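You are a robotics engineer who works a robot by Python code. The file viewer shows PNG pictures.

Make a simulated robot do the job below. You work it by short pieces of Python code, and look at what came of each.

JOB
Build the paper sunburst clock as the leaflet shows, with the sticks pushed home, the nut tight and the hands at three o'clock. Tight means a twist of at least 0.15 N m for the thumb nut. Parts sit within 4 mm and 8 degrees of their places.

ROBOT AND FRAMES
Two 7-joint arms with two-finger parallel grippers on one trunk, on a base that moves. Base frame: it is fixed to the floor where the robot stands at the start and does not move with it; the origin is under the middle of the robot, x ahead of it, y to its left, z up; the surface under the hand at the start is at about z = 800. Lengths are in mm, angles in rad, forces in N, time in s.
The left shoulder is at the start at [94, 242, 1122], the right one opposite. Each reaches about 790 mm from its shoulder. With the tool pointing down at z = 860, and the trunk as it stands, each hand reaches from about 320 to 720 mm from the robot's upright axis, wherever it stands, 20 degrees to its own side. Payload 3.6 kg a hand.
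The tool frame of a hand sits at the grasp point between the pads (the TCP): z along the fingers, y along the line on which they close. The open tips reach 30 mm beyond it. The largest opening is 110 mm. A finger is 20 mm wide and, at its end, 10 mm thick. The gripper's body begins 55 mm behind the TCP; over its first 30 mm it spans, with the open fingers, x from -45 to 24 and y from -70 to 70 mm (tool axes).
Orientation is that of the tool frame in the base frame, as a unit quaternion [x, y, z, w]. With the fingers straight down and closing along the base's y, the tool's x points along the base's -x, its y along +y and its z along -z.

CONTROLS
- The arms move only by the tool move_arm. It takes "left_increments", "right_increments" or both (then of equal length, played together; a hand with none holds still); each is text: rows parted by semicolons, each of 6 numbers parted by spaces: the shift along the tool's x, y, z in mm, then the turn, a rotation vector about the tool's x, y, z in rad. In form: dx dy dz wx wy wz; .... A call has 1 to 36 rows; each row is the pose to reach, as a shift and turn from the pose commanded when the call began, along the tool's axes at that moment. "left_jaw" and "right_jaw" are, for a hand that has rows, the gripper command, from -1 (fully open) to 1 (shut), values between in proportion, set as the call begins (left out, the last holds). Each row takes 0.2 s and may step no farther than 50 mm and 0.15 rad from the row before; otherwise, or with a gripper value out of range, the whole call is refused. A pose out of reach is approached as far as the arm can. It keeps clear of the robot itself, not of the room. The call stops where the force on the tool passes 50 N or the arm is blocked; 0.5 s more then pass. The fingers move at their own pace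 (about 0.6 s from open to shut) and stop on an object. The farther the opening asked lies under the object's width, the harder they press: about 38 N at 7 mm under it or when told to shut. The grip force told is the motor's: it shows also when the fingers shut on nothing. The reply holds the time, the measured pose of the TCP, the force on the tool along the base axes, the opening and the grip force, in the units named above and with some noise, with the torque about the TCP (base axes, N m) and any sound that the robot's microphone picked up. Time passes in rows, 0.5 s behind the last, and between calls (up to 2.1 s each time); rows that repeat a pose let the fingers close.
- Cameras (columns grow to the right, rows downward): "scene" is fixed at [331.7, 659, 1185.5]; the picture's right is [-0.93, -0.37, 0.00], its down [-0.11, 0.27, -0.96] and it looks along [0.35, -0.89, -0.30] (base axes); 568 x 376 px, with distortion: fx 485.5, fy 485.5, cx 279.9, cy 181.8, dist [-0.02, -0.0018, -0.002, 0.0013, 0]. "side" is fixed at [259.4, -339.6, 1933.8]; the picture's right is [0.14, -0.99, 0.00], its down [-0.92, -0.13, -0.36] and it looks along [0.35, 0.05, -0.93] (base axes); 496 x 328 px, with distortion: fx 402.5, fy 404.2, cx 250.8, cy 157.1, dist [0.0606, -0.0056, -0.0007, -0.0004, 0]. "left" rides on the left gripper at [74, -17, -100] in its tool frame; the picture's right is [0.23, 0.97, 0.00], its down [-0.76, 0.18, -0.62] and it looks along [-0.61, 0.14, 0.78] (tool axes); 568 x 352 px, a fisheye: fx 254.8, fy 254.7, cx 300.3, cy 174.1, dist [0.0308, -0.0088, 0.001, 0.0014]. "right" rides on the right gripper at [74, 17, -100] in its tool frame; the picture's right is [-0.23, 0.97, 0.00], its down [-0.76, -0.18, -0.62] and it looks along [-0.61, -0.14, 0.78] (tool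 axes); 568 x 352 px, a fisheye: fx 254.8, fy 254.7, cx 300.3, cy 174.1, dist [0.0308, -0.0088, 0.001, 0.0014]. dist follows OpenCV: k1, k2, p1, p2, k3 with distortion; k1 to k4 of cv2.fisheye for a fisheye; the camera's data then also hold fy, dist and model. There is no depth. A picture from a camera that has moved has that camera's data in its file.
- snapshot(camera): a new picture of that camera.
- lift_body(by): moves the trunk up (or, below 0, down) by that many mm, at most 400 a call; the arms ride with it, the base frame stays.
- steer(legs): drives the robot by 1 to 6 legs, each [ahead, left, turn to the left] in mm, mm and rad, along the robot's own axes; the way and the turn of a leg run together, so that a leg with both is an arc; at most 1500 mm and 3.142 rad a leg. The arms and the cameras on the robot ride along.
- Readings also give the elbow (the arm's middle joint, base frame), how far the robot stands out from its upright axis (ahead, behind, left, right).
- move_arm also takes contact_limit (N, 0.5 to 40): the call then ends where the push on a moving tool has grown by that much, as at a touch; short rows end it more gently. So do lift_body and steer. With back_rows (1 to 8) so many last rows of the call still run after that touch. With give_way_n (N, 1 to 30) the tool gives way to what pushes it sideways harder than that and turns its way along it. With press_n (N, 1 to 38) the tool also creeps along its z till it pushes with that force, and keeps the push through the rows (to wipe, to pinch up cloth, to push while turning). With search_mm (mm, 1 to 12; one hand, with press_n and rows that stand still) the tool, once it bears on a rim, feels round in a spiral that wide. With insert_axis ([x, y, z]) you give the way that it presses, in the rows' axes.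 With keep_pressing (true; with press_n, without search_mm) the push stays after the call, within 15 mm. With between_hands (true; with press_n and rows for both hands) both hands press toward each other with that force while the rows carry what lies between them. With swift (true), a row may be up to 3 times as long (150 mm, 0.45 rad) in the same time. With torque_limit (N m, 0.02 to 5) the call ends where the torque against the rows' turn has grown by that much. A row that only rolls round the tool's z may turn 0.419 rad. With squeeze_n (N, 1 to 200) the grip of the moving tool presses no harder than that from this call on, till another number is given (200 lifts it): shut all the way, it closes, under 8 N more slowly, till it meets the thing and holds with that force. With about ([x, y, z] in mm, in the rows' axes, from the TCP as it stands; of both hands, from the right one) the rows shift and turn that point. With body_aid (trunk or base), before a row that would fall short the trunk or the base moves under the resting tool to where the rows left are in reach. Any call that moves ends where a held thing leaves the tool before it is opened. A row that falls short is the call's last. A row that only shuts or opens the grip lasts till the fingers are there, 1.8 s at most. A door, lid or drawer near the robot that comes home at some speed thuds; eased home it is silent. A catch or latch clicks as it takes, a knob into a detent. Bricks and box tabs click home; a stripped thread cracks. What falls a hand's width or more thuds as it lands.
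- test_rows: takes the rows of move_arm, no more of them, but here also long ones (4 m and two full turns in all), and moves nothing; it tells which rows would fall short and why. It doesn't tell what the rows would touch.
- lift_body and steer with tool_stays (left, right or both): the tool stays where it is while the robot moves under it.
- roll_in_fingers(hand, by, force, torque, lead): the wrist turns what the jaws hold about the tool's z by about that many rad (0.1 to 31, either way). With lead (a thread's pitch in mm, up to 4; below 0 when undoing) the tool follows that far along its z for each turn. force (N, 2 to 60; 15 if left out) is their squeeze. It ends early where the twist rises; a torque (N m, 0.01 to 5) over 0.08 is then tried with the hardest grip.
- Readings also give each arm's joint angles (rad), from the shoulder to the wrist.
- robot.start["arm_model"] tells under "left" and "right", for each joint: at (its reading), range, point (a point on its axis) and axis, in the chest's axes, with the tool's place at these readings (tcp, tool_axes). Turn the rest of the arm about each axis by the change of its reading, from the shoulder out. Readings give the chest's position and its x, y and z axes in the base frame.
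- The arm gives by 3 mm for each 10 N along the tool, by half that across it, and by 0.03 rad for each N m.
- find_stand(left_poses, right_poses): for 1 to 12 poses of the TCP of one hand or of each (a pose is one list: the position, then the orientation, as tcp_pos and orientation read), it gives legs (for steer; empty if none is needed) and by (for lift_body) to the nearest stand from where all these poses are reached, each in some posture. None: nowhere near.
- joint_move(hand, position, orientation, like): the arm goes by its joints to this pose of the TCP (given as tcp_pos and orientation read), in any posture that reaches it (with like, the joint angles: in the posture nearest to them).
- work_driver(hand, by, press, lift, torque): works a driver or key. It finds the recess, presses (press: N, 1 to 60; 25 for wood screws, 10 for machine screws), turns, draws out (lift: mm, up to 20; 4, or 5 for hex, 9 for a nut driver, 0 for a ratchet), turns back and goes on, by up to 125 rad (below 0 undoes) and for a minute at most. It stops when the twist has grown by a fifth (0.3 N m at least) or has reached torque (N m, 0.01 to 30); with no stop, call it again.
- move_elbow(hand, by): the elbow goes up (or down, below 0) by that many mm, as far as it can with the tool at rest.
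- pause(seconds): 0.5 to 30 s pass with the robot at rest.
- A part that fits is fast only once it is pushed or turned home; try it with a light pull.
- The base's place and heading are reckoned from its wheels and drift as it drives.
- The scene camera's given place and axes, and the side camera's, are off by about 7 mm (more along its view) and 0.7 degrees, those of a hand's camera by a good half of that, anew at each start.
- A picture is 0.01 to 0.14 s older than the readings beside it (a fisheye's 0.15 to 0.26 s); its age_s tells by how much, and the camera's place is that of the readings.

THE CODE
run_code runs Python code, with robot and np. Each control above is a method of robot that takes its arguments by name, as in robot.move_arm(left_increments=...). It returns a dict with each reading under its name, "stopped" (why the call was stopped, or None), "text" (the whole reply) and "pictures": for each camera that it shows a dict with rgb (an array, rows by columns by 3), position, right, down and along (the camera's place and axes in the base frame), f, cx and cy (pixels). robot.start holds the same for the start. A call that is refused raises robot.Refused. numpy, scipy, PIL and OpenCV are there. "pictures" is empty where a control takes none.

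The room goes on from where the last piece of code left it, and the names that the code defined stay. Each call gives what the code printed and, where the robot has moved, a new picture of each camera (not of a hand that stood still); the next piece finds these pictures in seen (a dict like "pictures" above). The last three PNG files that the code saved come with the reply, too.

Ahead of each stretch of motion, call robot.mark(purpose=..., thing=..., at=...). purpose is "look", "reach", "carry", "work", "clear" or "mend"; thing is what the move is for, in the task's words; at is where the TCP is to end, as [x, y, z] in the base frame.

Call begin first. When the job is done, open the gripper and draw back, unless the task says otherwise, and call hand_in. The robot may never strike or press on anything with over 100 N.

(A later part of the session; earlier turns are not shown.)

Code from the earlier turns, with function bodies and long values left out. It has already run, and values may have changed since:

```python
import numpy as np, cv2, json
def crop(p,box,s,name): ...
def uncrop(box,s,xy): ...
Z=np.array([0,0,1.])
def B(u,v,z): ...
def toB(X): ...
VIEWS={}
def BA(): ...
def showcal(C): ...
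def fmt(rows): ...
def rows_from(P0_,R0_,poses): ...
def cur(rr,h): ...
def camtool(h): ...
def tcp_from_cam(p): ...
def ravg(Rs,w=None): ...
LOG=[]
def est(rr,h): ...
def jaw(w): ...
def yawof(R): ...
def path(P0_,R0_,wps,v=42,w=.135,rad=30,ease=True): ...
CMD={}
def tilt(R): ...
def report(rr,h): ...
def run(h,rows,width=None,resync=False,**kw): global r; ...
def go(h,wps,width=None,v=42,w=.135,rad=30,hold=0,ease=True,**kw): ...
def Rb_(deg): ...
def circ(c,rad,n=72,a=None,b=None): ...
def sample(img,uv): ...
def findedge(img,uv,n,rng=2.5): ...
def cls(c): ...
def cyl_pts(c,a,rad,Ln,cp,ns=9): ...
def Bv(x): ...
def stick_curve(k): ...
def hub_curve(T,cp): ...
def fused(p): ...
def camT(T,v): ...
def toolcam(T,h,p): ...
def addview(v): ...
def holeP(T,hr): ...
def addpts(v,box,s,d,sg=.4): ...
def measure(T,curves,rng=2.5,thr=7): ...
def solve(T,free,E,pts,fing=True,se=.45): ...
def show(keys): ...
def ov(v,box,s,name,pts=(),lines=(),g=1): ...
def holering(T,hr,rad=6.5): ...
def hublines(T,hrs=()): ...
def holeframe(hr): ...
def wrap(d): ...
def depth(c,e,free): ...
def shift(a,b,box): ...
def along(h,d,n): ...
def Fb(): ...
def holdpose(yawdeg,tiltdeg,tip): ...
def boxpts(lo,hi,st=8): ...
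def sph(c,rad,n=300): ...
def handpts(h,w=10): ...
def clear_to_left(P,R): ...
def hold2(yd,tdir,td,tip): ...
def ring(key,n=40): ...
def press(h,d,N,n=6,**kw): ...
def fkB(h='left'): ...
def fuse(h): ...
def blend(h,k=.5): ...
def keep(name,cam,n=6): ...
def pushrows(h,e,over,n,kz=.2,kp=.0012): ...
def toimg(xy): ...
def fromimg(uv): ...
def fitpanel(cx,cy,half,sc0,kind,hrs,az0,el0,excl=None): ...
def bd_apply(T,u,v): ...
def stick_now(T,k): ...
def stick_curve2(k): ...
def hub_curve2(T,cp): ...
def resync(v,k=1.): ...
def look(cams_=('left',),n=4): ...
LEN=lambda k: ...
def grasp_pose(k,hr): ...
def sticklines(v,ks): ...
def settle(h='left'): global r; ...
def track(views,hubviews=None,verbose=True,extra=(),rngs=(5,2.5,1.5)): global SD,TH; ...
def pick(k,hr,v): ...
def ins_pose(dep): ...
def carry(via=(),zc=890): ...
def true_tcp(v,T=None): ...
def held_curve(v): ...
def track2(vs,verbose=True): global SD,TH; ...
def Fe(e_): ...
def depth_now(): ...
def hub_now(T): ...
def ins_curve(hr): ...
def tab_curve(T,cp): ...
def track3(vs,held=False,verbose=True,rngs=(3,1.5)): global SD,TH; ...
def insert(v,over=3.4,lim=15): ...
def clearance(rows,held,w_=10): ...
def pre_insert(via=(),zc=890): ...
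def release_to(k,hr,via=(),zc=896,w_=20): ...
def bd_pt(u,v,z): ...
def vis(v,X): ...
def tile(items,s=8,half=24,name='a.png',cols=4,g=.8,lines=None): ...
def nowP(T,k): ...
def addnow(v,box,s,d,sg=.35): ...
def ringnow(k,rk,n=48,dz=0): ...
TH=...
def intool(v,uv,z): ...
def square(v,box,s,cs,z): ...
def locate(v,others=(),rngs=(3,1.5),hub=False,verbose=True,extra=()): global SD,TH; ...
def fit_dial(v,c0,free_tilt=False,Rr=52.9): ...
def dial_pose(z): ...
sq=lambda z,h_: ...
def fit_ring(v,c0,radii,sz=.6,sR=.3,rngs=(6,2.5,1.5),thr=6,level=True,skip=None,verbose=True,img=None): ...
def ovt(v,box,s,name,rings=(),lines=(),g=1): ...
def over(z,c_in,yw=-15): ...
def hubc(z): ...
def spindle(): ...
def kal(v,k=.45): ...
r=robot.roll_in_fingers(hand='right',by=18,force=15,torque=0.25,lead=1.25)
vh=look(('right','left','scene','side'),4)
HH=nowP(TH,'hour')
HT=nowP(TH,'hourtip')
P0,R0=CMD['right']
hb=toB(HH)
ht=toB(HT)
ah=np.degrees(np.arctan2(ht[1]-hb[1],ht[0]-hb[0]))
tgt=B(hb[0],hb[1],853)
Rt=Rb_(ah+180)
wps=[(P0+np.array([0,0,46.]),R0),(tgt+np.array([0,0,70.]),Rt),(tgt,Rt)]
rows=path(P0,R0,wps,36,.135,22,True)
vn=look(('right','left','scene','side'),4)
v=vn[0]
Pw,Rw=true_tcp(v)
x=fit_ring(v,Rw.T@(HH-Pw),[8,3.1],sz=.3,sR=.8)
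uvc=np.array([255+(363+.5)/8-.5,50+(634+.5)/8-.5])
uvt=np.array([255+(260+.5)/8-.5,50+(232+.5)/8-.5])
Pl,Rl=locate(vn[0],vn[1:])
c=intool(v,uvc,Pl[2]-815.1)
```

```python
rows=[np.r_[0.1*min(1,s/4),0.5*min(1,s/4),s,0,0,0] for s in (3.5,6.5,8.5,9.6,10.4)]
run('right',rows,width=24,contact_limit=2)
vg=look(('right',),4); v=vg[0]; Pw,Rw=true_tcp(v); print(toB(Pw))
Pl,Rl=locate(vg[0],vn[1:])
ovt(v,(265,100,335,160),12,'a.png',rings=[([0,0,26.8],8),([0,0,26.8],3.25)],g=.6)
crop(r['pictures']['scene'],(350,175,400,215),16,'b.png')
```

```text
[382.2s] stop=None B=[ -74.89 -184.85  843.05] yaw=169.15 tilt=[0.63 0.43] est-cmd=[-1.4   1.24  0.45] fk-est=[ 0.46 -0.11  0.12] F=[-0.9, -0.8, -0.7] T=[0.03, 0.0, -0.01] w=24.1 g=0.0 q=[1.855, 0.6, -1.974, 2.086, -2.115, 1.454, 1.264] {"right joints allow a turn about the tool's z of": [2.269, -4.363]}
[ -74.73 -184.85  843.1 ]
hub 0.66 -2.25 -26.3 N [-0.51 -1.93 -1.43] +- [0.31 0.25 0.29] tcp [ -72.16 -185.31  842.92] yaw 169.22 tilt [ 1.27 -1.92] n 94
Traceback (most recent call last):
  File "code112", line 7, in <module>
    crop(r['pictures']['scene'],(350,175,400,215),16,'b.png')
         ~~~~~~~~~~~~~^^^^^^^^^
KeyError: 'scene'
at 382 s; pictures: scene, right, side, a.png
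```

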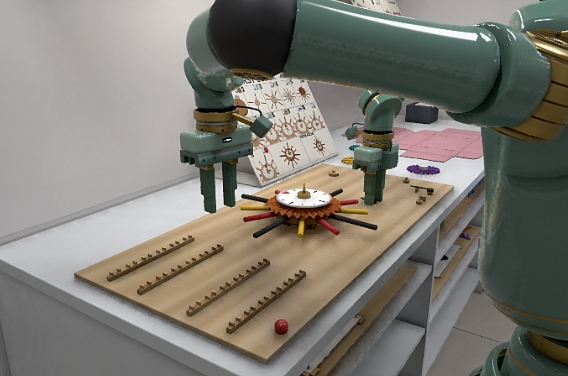

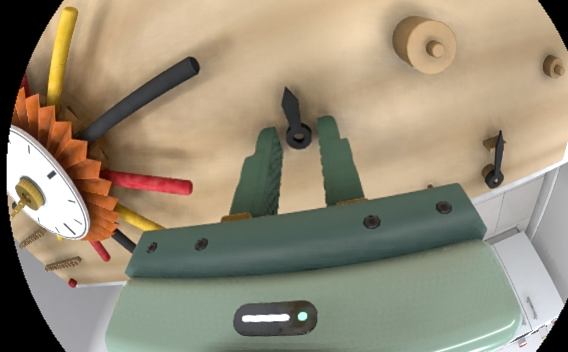

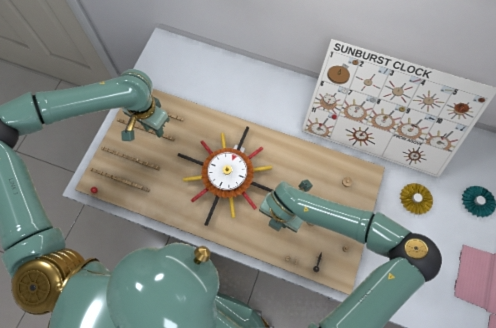

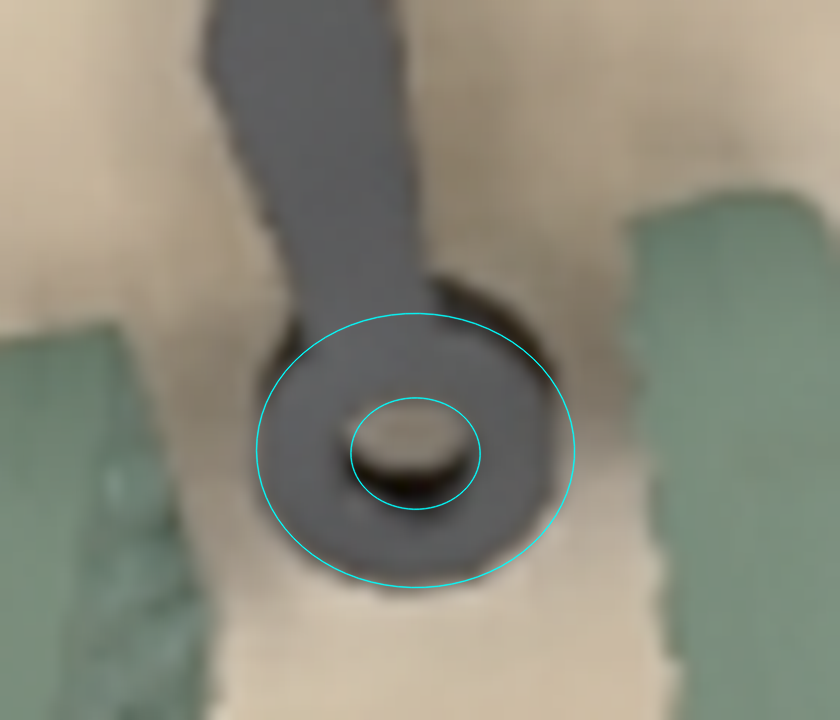

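```python
c=intool(v,uncrop((265,100),12,(409,455)),27.9); print(c)
row=np.r_[c[0]*.6,c[1]*.5,1.1,0,0,0]
run('right',[row,row,row,row,row],width=0,squeeze_n=24)
vg=look(('right',),4); v=vg[0]; Pw,Rw=true_tcp(v); print(toB(Pw))
Pl,Rl=locate(vg[0],vn[1:])
ovt(v,(265,75,335,160),10,'a.png',rings=[([0,0,26.8],8),([0,0,26.8],3.25)],g=.6)
```

```text
[-0.63 -0.46 27.9 ]
[383.3s] stop=None B=[ -75.17 -183.75  841.92] yaw=169.14 tilt=[ 3.76 -6.4 ] est-cmd=[-1.19  2.01  0.42] fk-est=[ 0.13 -1.42 -0.14] F=[1.0, 1.0, 0.9] T=[-0.02, -0.05, 0.01] w=14.9 g=22.2 q=[1.85, 0.606, -1.974, 2.091, -2.124, 1.447, 1.271] {'left_mean force': [0.12, -0.14, 0.02], 'right_mean force': [0.15, 0.11, 1.4], "right joints allow a turn about the tool's z of": [2.269, -4.363]}
[ -75.03 -184.21  841.87]
hub 0.65 -2.23 -26.4 N [ 0.6  -2.12 -0.78] +- [0.31 0.25 0.29] tcp [ -73.2  -185.68  841.07] yaw 169.24 tilt [ 4.51 -8.04] n 94
at 383 s; pictures: scene, right, side, a.png
```

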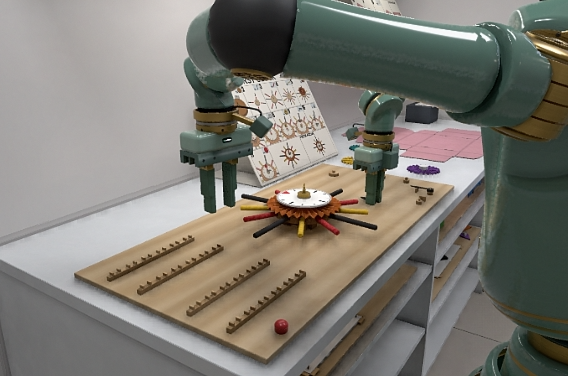

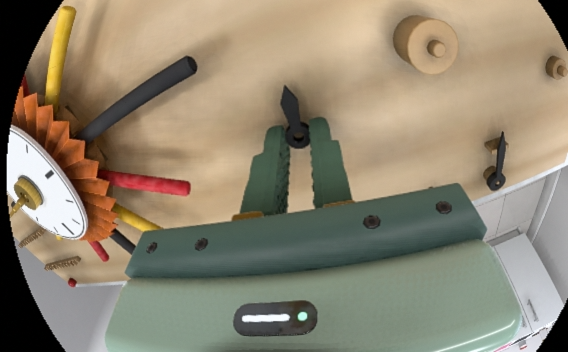

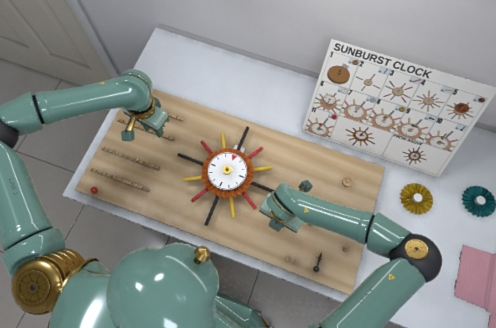

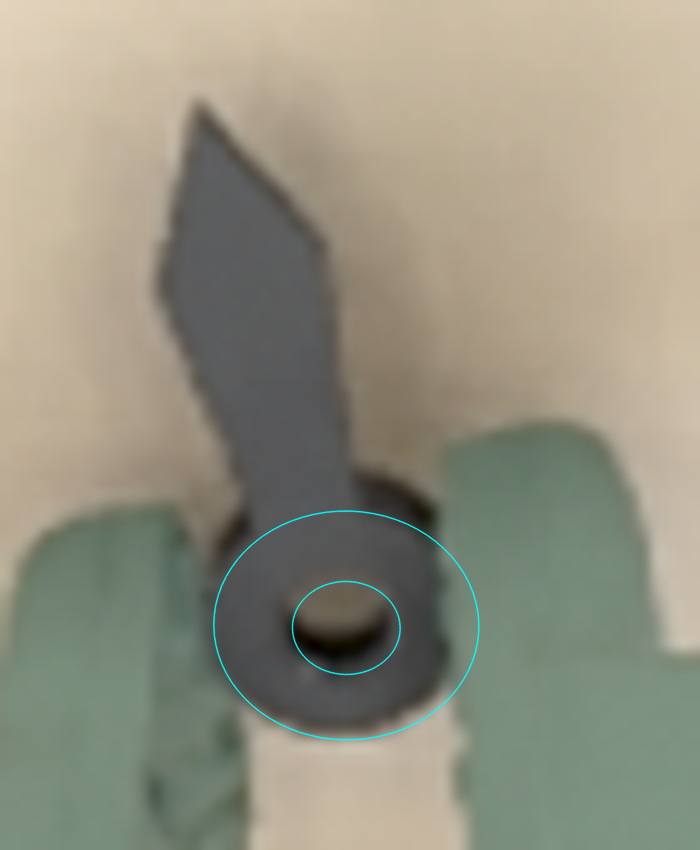

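```python
CH=intool(v,uncrop((265,75),10,(336,618)),26.6); th=intool(v,uncrop((265,75),10,(198,97)),26.6)
aH=np.degrees(np.arctan2(th[1]-CH[1],th[0]-CH[0])); print(CH,th,aH,np.linalg.norm(th-CH))
P0,R0=CMD['right']
CMD['right']=(P0,ravg([R0,Rl],[.7,.3]))
P0,R0=CMD['right']
ywH=87.7+aH
Pt,Rt=over(891+4.2+3.5,CH,ywH)
wps=[(P0+np.array([0,0,80.]),Rb_(169.15-12)),(Pt+np.array([0,0,13.]),Rt),(Pt,Rt)]
rows=path(P0,R0,wps,36,.135,40,True)
print([(np.round(toB(P0+R0@q[:3]),0).tolist(),round(np.degrees(q[5]))) for q in rows])
print(robot.test_rows(right_increments=fmt(rows))['text'][:300])
robot.mark(purpose='carry',thing='hour hand',at=[float(a) for a in over(877.5,CH,ywH)[0]])
go('right',wps,v=36,rad=40,hold=2)
vh=look(('right','left','scene','side'),6); v=vh[0]
Pl,Rl=locate(vh[0],vh[1:])
print('spindle pts in tool',[np.round(Rl.T@(hubc(z)-Pl),2) for z in (891,878,865)])
cd,nd,ad=fit_dial(v,Rl.T@(hubc(863.8)-Pl))
ovt(v,(265,75,335,160),10,'a.png',rings=[(CH,8),(CH,3.25)],lines=spindle()+[circ(hubc(872.3),12.5)],g=.6)
crop(VIEWS[vh[1]],(15,60,95,130),11,'b.png')
crop(VIEWS[vh[2]],(275,160,335,210),16,'c.png')
```

```text
[ 0.92 -0.39 26.6 ] [34.52 -0.36 26.6 ] 0.06645524549507383 33.600385439325805
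[([-74.0, -185.0, 859.0], 3), ([-73.0, -185.0, 893.0], 8), ([-69.0, -173.0, 915.0], 16), ([-62.0, -156.0, 924.0], 23), ([-54.0, -137.0, 926.0], 30), ([-46.0, -117.0, 928.0], 38), ([-38.0, -97.0, 930.0], 45), ([-30.0, -77.0, 931.0], 53), ([-22.0, -58.0, 933.0], 60), ([-15.0, -38.0, 935.0], 67), ([-7.0, -18.0, 936.0], 75), ([-1.0, -4.0, 935.0], 80), ([0.0, -1.0, 925.0], 81)]
every row is in reach
[386.4s] stop=None B=[ -1.13   1.93 923.52] yaw=87.86 tilt=[0.03 1.49] est-cmd=[-0.78  3.11 -1.78] fk-est=[-1.52  0.3  -0.14] F=[-0.8, -0.4, 0.0] T=[-0.02, 0.0, 0.03] w=14.9 g=22.9 q=[1.861, 0.017, -1.698, 1.407, -2.014, 1.761, 2.443] {'left_mean force': [0.33, -0.02, 0.09], 'right_mean force': [0.18, -0.12, -0.38], "right joints allow a turn about the tool's z of": [0.873, -5.411]}
hub 0.23 -1.85 -23.3 N [-0.96 -1.06 -1.51] +- [0.3  0.29 0.27] tcp [ -1.21   0.03 924.04] yaw 87.73 tilt [0.74 2.81] n 123
spindle pts in tool [array([ 1.48, -1.59, 33.03]), array([ 1.48, -1.63, 46.03]), array([ 1.48, -1.67, 59.03])]
dial in tool [ 1.78 -1.61 60.88] tilt vs level [-0.42  1.26] n 87 rms 0.07687217074128042 12 at -88.99 (marks -0.12)
at 386 s; pictures: scene, right, side, a.png, b.png, c.png
```

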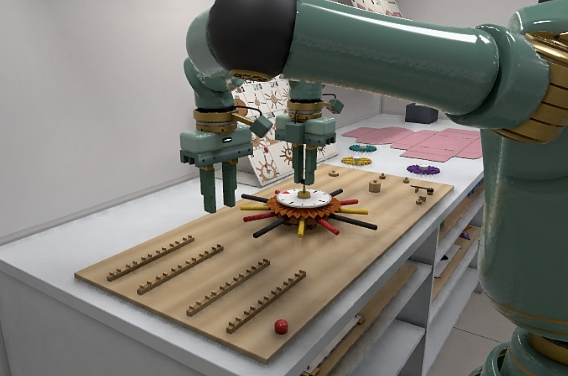

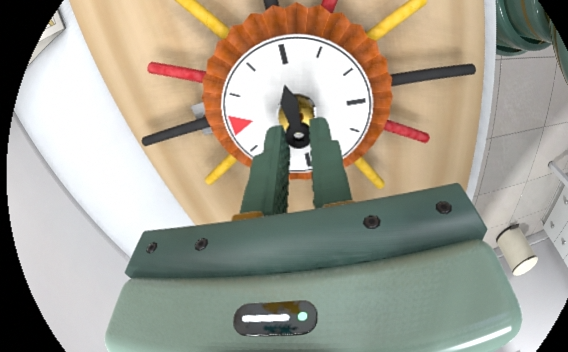

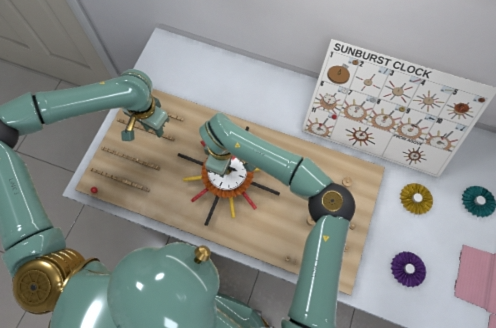

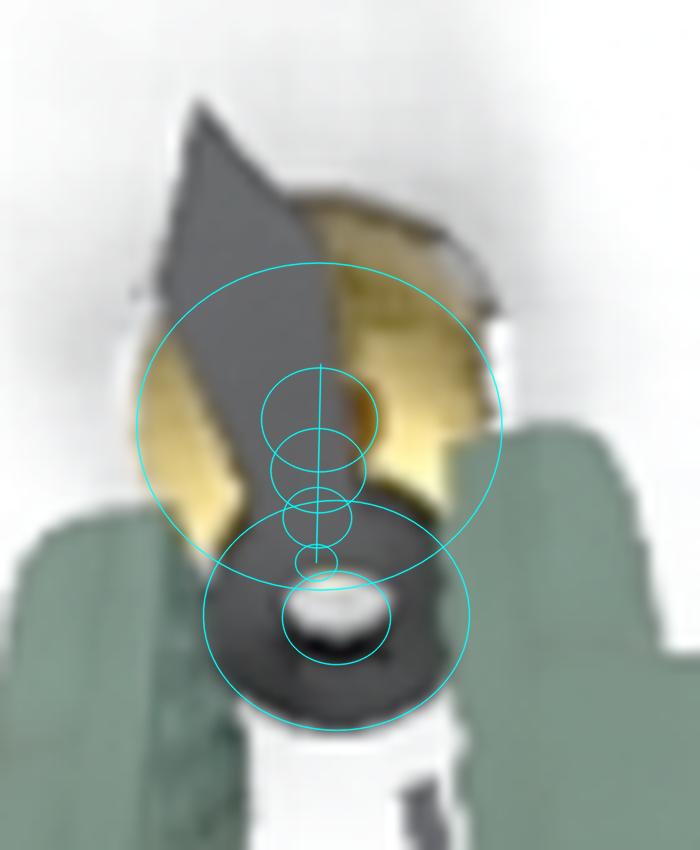

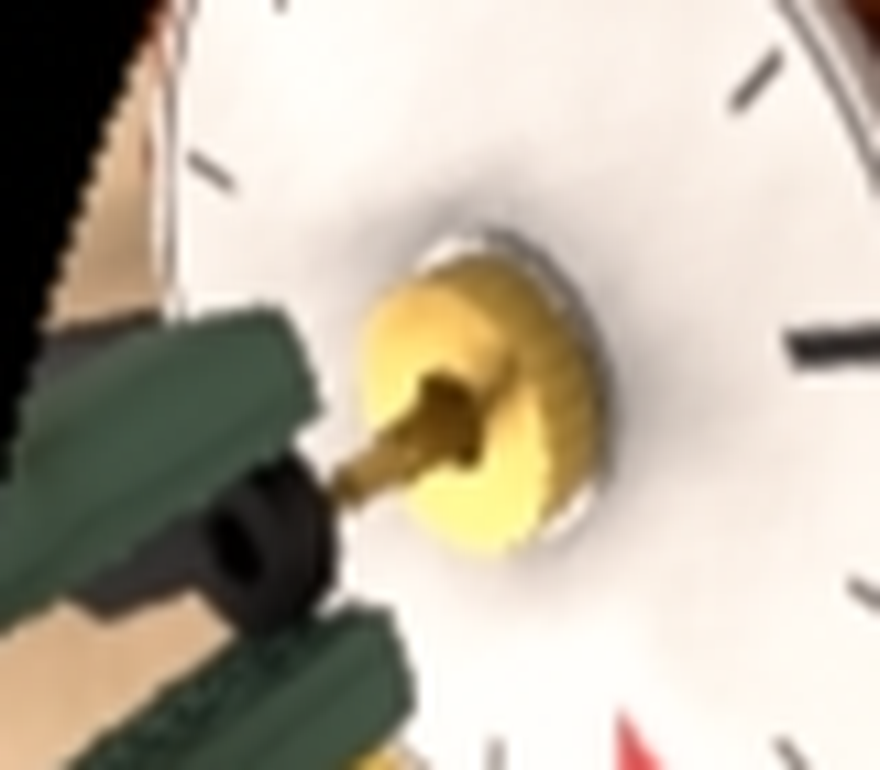

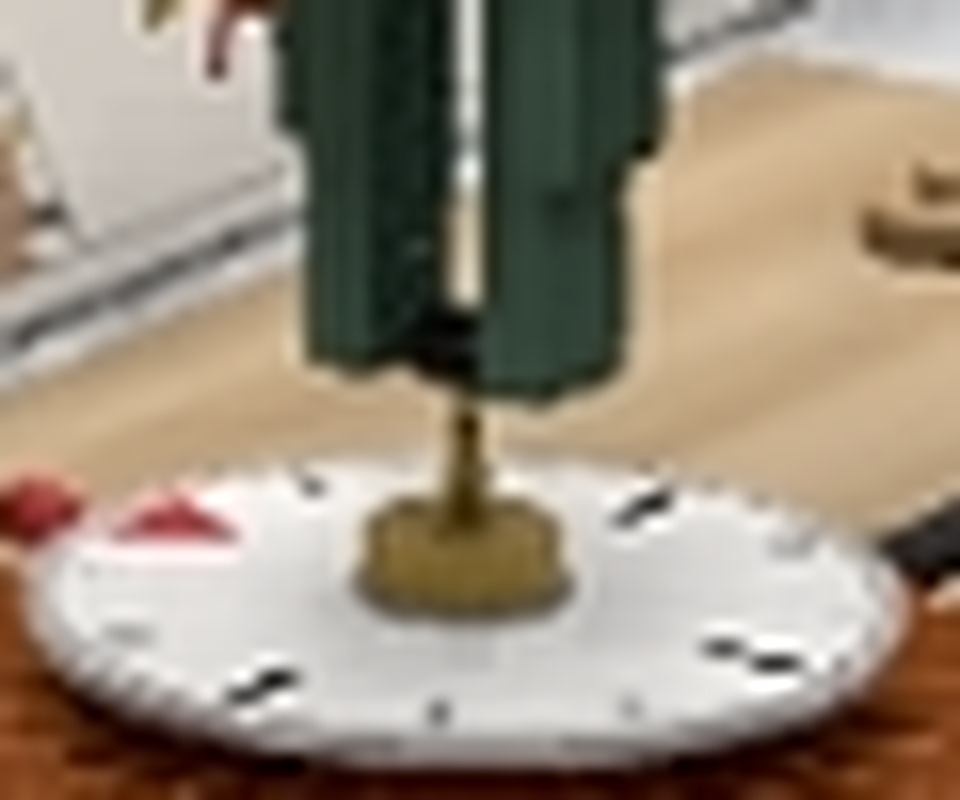

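```python
P0,R0=CMD['right']; dz=Rl.T@(-Z)
off=np.array([0.7,-1.25,0])
rows=[np.r_[off*k+dz*s,0,0,0] for k,s in ((1,1),(1,3.5),(1,6),(1,8),(1,10),(1,12),(1,13),(1,13))]
run('right',rows,contact_limit=2.5)
vh=look(('right','left','scene','side'),6); v=vh[0]
Pl,Rl=locate(vh[0],vh[1:])
print('spindle pts in tool',[np.round(Rl.T@(hubc(z)-Pl),2) for z in (891,878,865)])
cd,nd,ad=fit_dial(v,Rl.T@(hubc(863.8)-Pl))
ovt(v,(272,105,328,160),15,'a.png',rings=[(CH,8),(CH,3.25)],lines=spindle()+[circ(hubc(872.3),12.5)],g=.6)
crop(VIEWS[v],(272,105,328,160),15,'c.png')
crop(VIEWS[vh[1]],(25,75,85,125),15,'b.png')
```

```text
[388.3s] stop=None B=[  1.28  -0.56 911.81] yaw=87.84 tilt=[0.44 2.98] est-cmd=[-0.03  1.17 -0.49] fk-est=[-1.82  0.19 -1.43] F=[0.2, -0.4, -0.9] T=[0.02, 0.03, -0.01] w=14.9 g=22.9 q=[1.836, 0.021, -1.709, 1.401, -2.025, 1.742, 2.443] {"right joints allow a turn about the tool's z of": [0.873, -5.411]}
hub 0.18 -1.88 -23.3 N [-0.5  -1.   -1.29] +- [0.28 0.27 0.27] tcp [  0.67  -2.21 911.76] yaw 87.78 tilt [0.99 4.45] n 122
spindle pts in tool [array([-0.66,  0.42, 20.77]), array([-0.67,  0.36, 33.77]), array([-0.67,  0.3 , 46.76])]
dial in tool [-0.41  0.18 48.9 ] tilt vs level [0.11 0.21] n 87 rms 0.060487380600171566 12 at -88.94 (marks +0.19)
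at 388 s; pictures: scene, right, side, a.png, c.png, b.png
```

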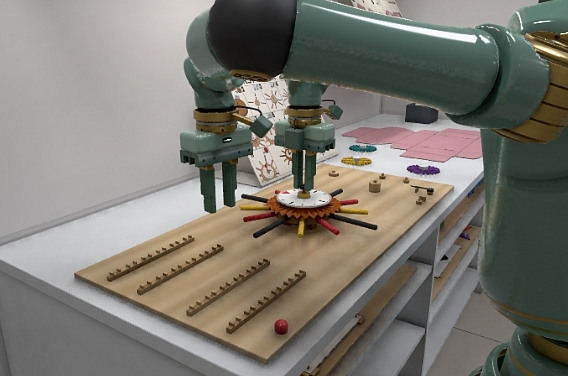

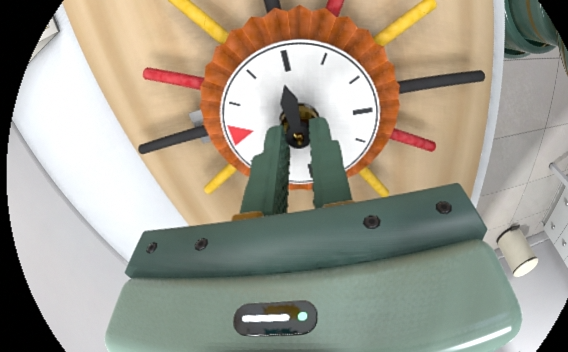

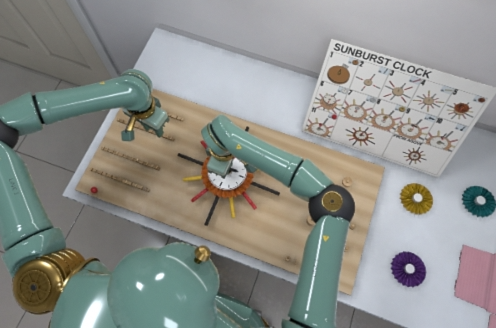

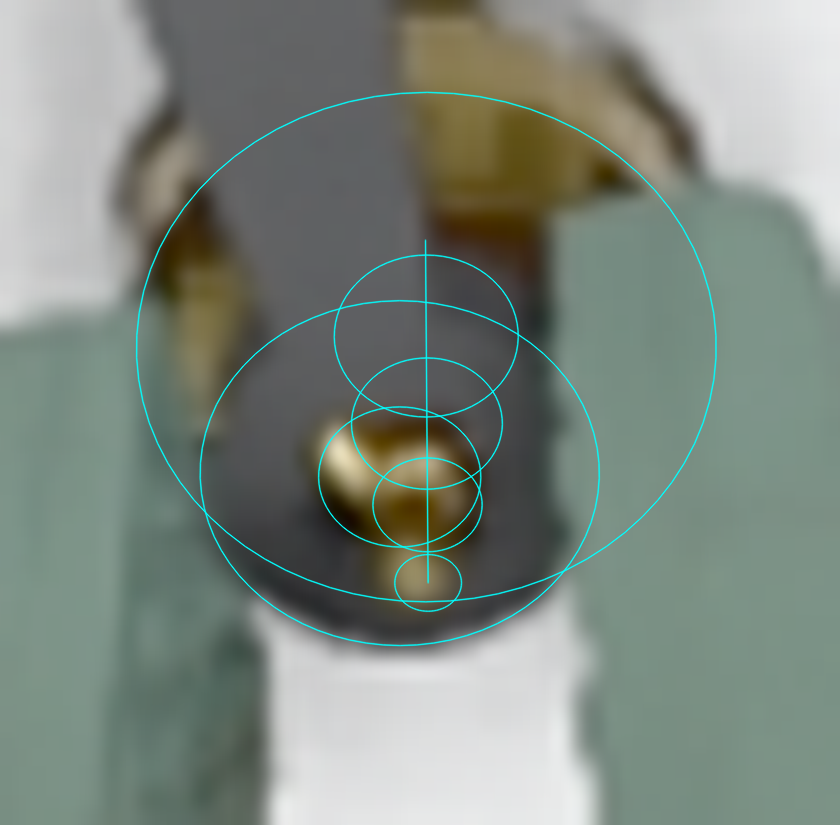

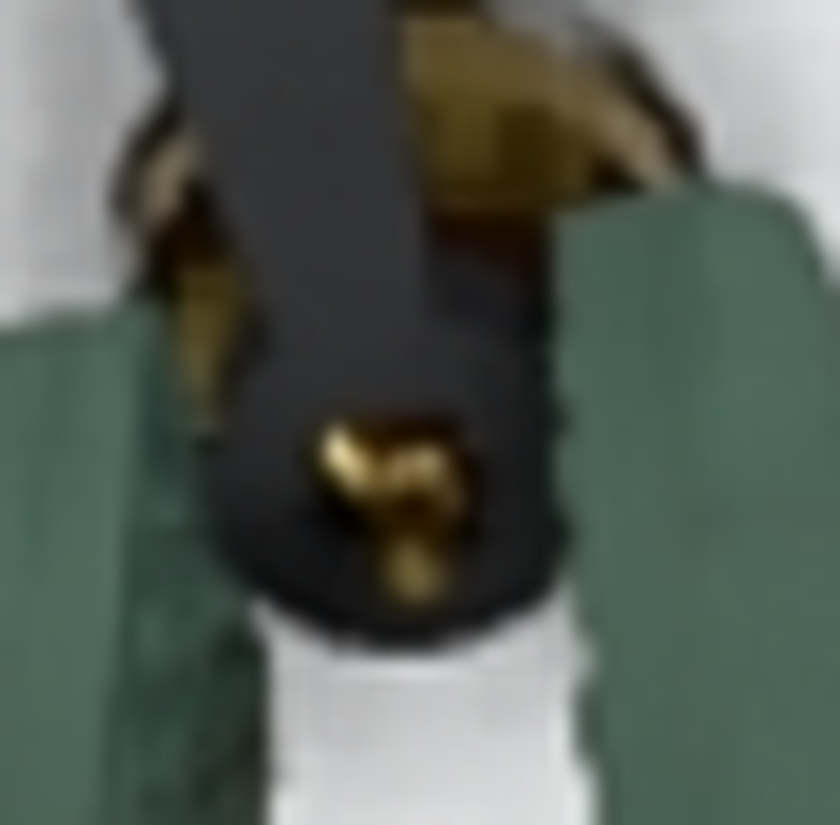

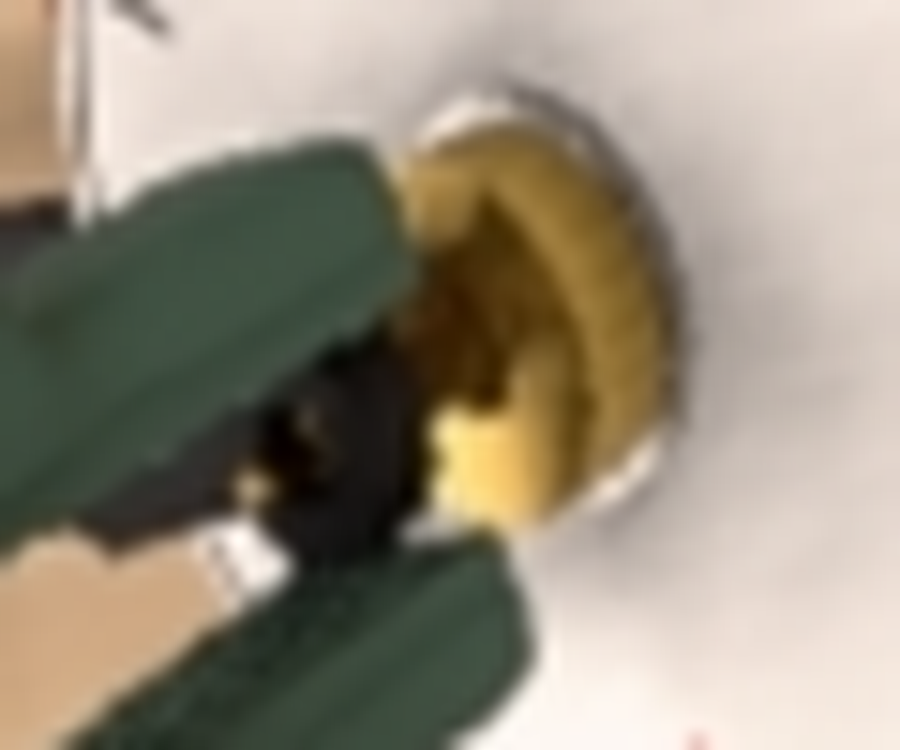

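```python
P0,R0=CMD['right']; dz=Rl.T@(-Z)
off=np.array([-0.85,0.25,0])
rows=[np.r_[off*k+dz*s,0,0,0] for k,s in ((1,.7),(1,1.7),(1,2.7),(1,3.7),(1,4.7),(1,5.7),(1,6.7),(1,7.7),(1,8.7),(1,9.7))]
run('right',rows,contact_limit=3.5)
settle('right')
vh=look(('right','left','scene','side'),6); v=vh[0]
Pl,Rl=locate(vh[0],vh[1:])
print('spindle pts in tool',[np.round(Rl.T@(hubc(z)-Pl),2) for z in (891,878,865)])
cd,nd,ad=fit_dial(v,Rl.T@(hubc(863.8)-Pl))
ovt(v,(272,105,328,160),15,'a.png',rings=[(CH,8),(CH,3.25)],lines=spindle()+[circ(hubc(872.3),12.5)],g=.6)
crop(VIEWS[v],(272,105,328,160),15,'c.png')
crop(VIEWS[vh[1]],(25,75,85,125),15,'b.png')
```

```text
[390.8s] stop=stopped in row 10 (right hand): the force on the tool changed by as much as was asked; the commanded pose now lies on the row's line, as far along as the tool got B=[  0.77   0.23 905.3 ] yaw=87.85 tilt=[1.15 3.21] est-cmd=[0. 0. 0.] fk-est=[-1.06  0.81 -1.93] F=[-1.8, -0.6, -1.1] T=[0.04, 0.02, 0.05] w=14.9 g=22.2 q=[1.822, 0.016, -1.714, 1.395, -2.032, 1.73, 2.447] {"right joints allow a turn about the tool's z of": [0.873, -5.411], 'heard': 'snap', 'stopped in row 10 (right hand)': "the force on the tool changed by as much as was asked; the commanded pose now lies on the row's line, as far along as the tool got"}
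[391.3s] stop=None B=[  0.79   0.32 905.34] yaw=87.85 tilt=[1.05 3.32] est-cmd=[0.04 0.09 0.04] fk-est=[-0.46  0.5  -1.13] F=[-1.4, 0.5, -1.0] T=[0.03, 0.08, 0.03] w=14.9 g=22.3 q=[1.824, 0.016, -1.714, 1.393, -2.03, 1.73, 2.447] {'left_mean force': [0.18, -0.27, 0.09], 'right_mean force': [-1.41, 0.0, -1.1]}
hub 0.72 -2.2 -12.6 N [-1.1  -1.6  -0.32] +- [0.27 0.26 0.26] tcp [  1.28  -1.11 904.31] yaw 87.89 tilt [1.66 2.19] n 120
spindle pts in tool [array([ 0.78,  0.5 , 13.31]), array([ 0.79,  0.46, 26.31]), array([ 0.8 ,  0.43, 39.31])]
dial in tool [ 1.01  0.06 41.28] tilt vs level [-3.51 -2.18] n 93 rms 0.08937351485673511 12 at -89.45 (marks +0.05)
at 391 s; pictures: scene, right, side, a.png, c.png, b.png
```

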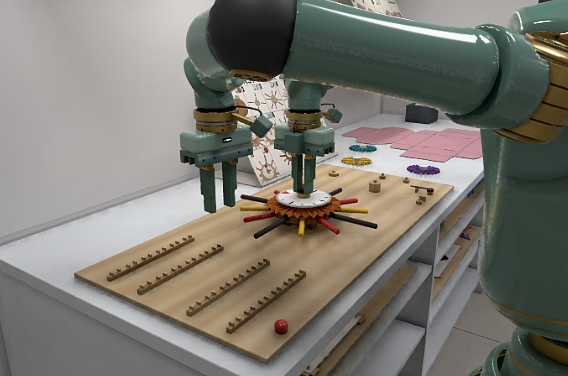

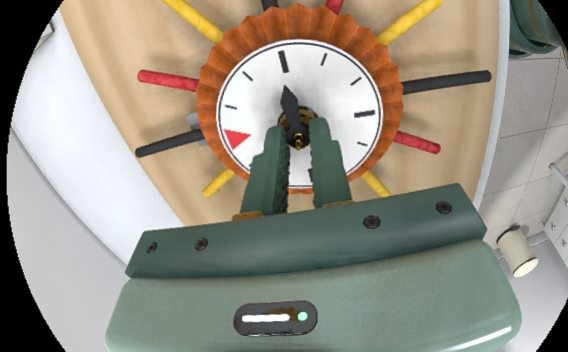

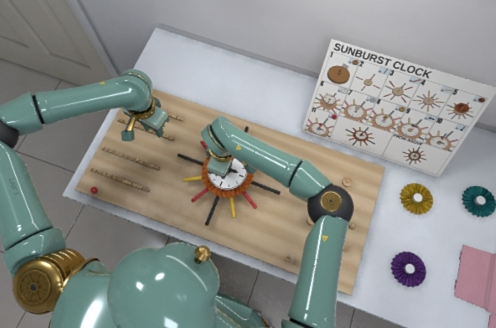

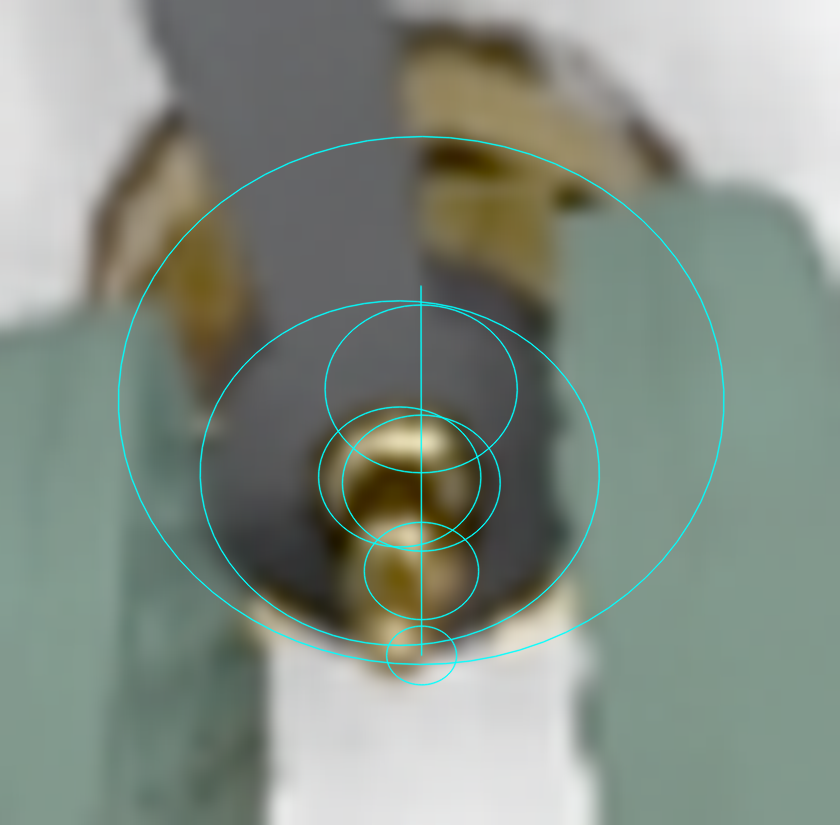

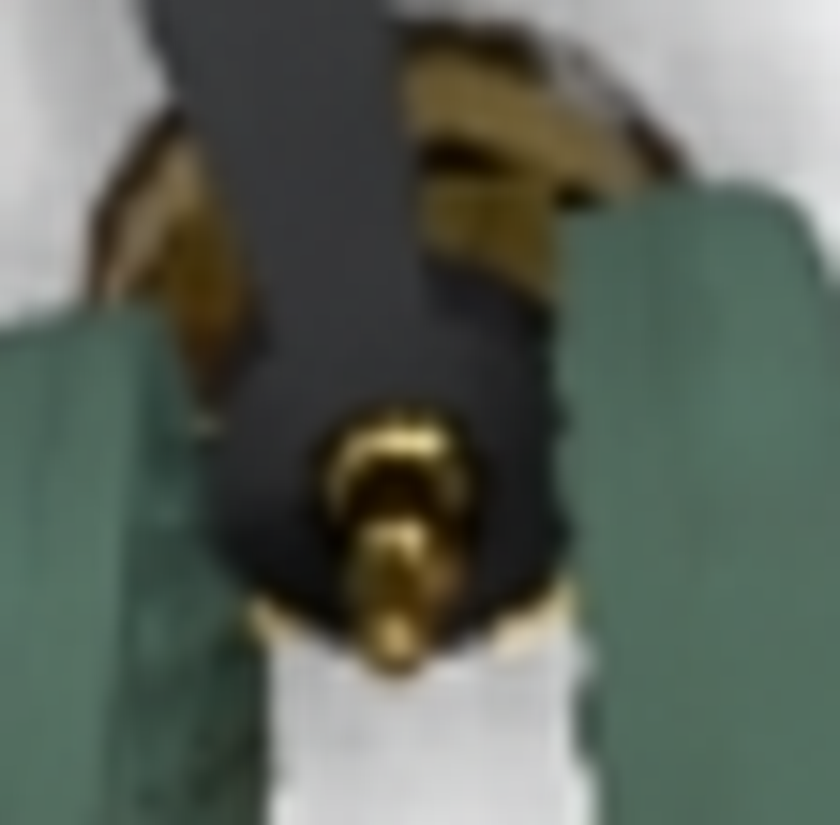

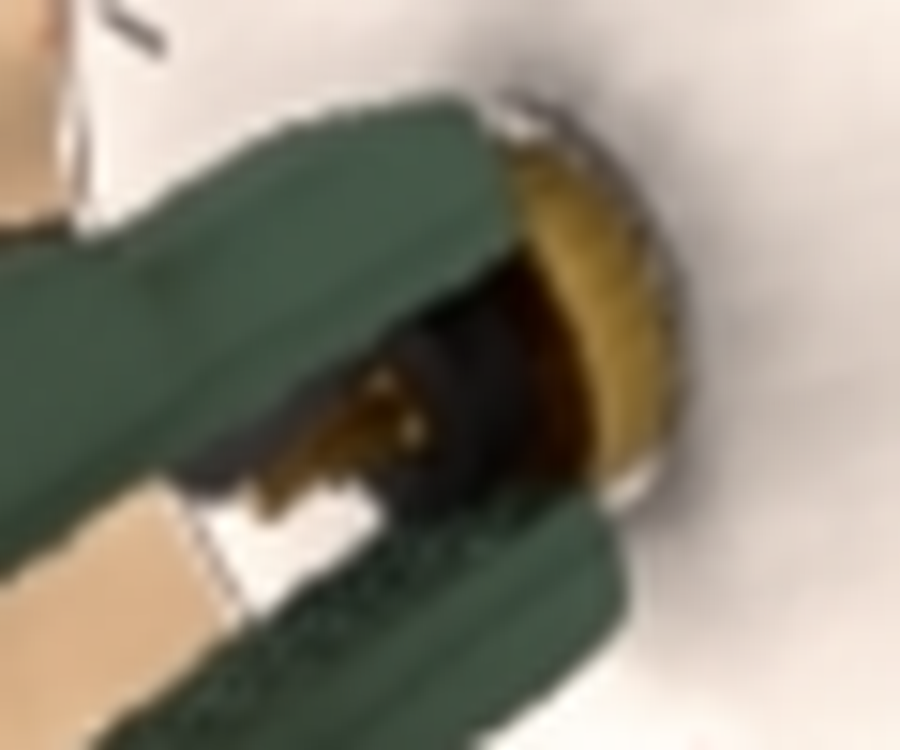

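```python
print([(e[1]['time_s'],e[1].get('heard')) for e in LOG if e[1].get('heard')])
MH=nowP(TH,'minhub'); MT=nowP(TH,'mintip')
ov(vg[0],(470,115,525,200),10,'a.png',pts=[MH,MT],g=.7)
mb=toB(MH)
CMD['right']=(0.5*(CMD['right'][0]+Pl),ravg([CMD['right'][1],Rl],[.5,.5]))
P0,R0=CMD['right']
tgt=B(mb[0],mb[1],860); Rt=Rb_(179.5)
wps=[(P0+np.array([0,0,40.]),R0),(tgt+np.array([0,0,50.]),Rt),(tgt,Rt),(tgt-14*Z,Rt)]
rows=path(P0,R0,wps,40,.135,22,True)
print([(np.round(toB(P0+R0@q[:3]),0).tolist(),round(np.degrees(q[5]))) for q in rows])
print(robot.test_rows(right_increments=fmt(rows))['text'][:600])
```

```text
[(390.8, 'snap')]
[([1.0, -0.0, 924.0], 0), ([-9.0, -20.0, 943.0], -5), ([-22.0, -45.0, 940.0], -13), ([-35.0, -71.0, 937.0], -20), ([-48.0, -96.0, 934.0], -28), ([-61.0, -122.0, 932.0], -35), ([-74.0, -148.0, 929.0], -42), ([-87.0, -173.0, 926.0], -50), ([-100.0, -199.0, 923.0], -57), ([-113.0, -224.0, 920.0], -64), ([-126.0, -250.0, 918.0], -72), ([-140.0, -275.0, 915.0], -79), ([-153.0, -301.0, 912.0], -87), ([-162.0, -319.0, 887.0], -92), ([-162.0, -319.0, 860.0], -92), ([-162.0, -319.0, 846.0], -92)]
right hand would fall short: row 14 (row 14: joint 4 at its end (1 is at the shoulder); short by 20.0 mm and 0.052 rad; another posture of the arm reaches the last pose; with body_aid the robot looks for a place from which the rows are in reach)
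at 391 s; pictures: scene, side, a.png
```

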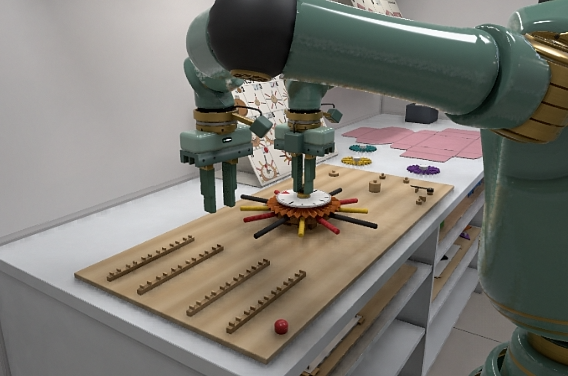

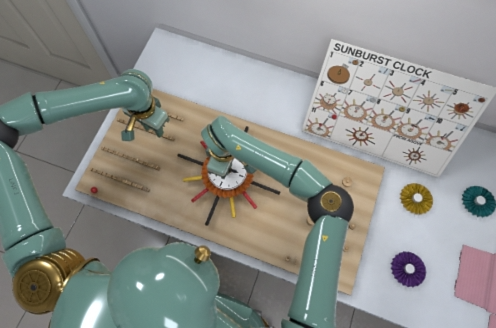

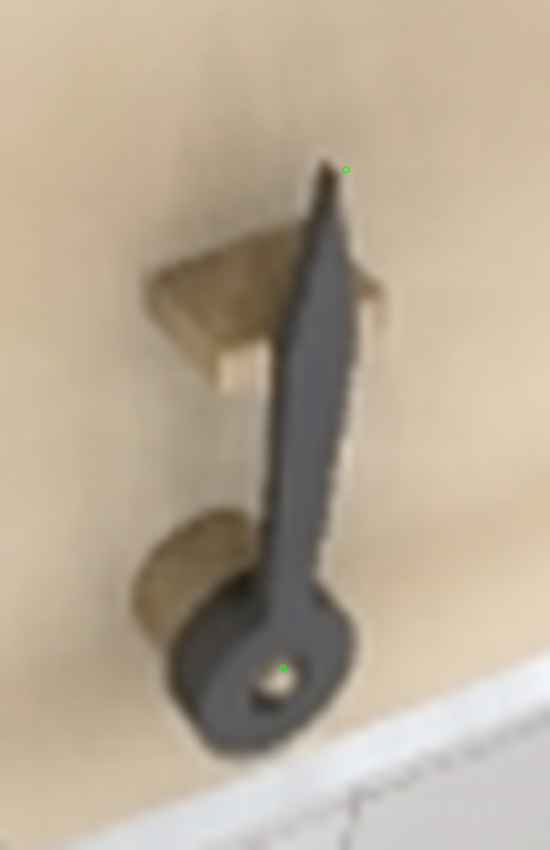

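```python
for zt in (875,868,862,856,850):
    tgt=B(mb[0],mb[1],zt)
    wps=[(P0+np.array([0,0,40.]),R0),(B(-85,-170,915),Rb_(135)),(B(-140,-283,zt+8),Rb_(172)),(tgt,Rt),(B(mb[0],mb[1],846),Rt)]
    rows=path(P0,R0,wps,40,.135,22,True)
    print(zt,len(rows),robot.test_rows(right_increments=fmt(rows))['text'][:260])
print(r['text'][r['text'].find('trunk'):])
```

```text
875 15 every row is in reach
868 15 every row is in reach
862 15 every row is in reach
856 15 every row is in reach
850 15 every row is in reach
trunk travel left (down, up): [-239.0, 524.0]
robot x, y, heading: [129.9, -175.9, -0.214]
stands out: [573.0, 306.0, 542.0, 297.0]
chest position: [202.5, -189.7, 1124.6]
chest axes: [[0.9558, -0.2074, -0.2084], [0.212, 0.9773, -0.0002], [0.2037, -0.044, 0.978]]
at 391 s; pictures: scene, side
```

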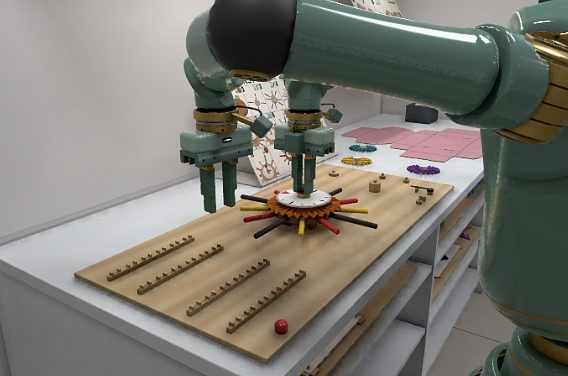

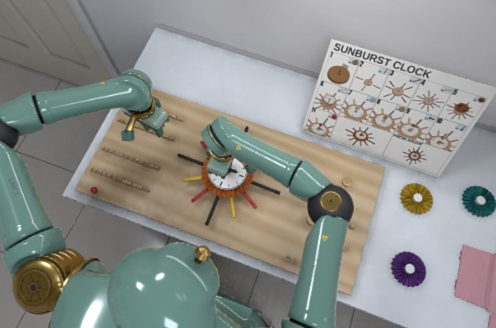

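```python
robot.mark(purpose='clear',thing='hour hand',at=[float(a) for a in P0+np.array([0,0,30.])])
run('right',[np.zeros(6)],width=26)
mbx=np.array([mb[0]-0.5,mb[1]+0.3])
wps=[(P0+np.array([0,0,42.]),R0),(B(-85,-170,912),Rb_(137)),(B(mbx[0],mbx[1],872),Rt),(B(mbx[0],mbx[1],860),Rt)]
rows=path(P0,R0,wps,40,.135,20,True)
print([(np.round(toB(P0+R0@q[:3]),0).tolist(),round(np.degrees(q[5]))) for q in rows])
t_=robot.test_rows(right_increments=fmt(rows))['text']; print(t_[:260])
assert t_.startswith('every')
robot.mark(purpose='reach',thing='minute hand',at=[float(a) for a in B(mbx[0],mbx[1],848)])
go('right',wps,v=40,rad=20,hold=2)
vn=look(('right','left','scene','side'),6); v=vn[0]; Pw,Rw=true_tcp(v); print(toB(Pw))
ov(v,(255,40,355,160),7,'a.png',pts=[MH,MT],g=.7)
crop(VIEWS[vn[1]],(15,60,105,140),10,'b.png')
crop(VIEWS[vn[3]],(200,145,256,196),16,'c.png')
```

```text
[392.1s] stop=None B=[  1.62   0.66 904.51] yaw=87.31 tilt=[2.06 3.31] est-cmd=[ 0.81  0.95 -0.3 ] fk-est=[-0.9  -0.09 -1.09] F=[-0.1, -0.3, -0.3] T=[-0.02, -0.01, 0.02] w=25.6 g=0.0 q=[1.822, 0.016, -1.714, 1.391, -2.032, 1.731, 2.452] {'left_mean force': [-0.03, -0.21, -0.05], 'right_mean force': [-0.4, 0.21, -0.43], "right joints allow a turn about the tool's z of": [0.873, -5.411]}
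[([1.0, -0.0, 924.0], 0), ([-8.0, -18.0, 943.0], -5), ([-20.0, -43.0, 938.0], -12), ([-33.0, -68.0, 933.0], -20), ([-46.0, -93.0, 928.0], -27), ([-59.0, -118.0, 923.0], -34), ([-72.0, -144.0, 917.0], -41), ([-84.0, -169.0, 912.0], -49), ([-98.0, -194.0, 905.0], -56), ([-111.0, -220.0, 899.0], -63), ([-124.0, -245.0, 892.0], -71), ([-137.0, -271.0, 885.0], -78), ([-150.0, -296.0, 878.0], -85), ([-160.0, -314.0, 871.0], -90), ([-162.0, -318.0, 860.0], -92)]
every row is in reach
[395.6s] stop=None B=[-164.69 -316.94  859.9 ] yaw=179.32 tilt=[-3.01 -4.6 ] est-cmd=[-2.29  1.93 -0.1 ] fk-est=[-0.67  1.74 -0.06] F=[-0.5, 0.1, 0.5] T=[0.02, 0.02, -0.01] w=25.6 g=0.0 q=[2.075, 1.169, -2.215, 2.519, -2.257, 1.499, 0.929] {'left_mean force': [-0.46, -0.04, -0.02], 'right_mean force': [-0.18, 0.09, -0.55], "right joints allow a turn about the tool's z of": [2.269, -4.014]}
[-165.03 -316.42  859.88]
at 396 s; pictures: scene, right, side, a.png, b.png, c.png
```

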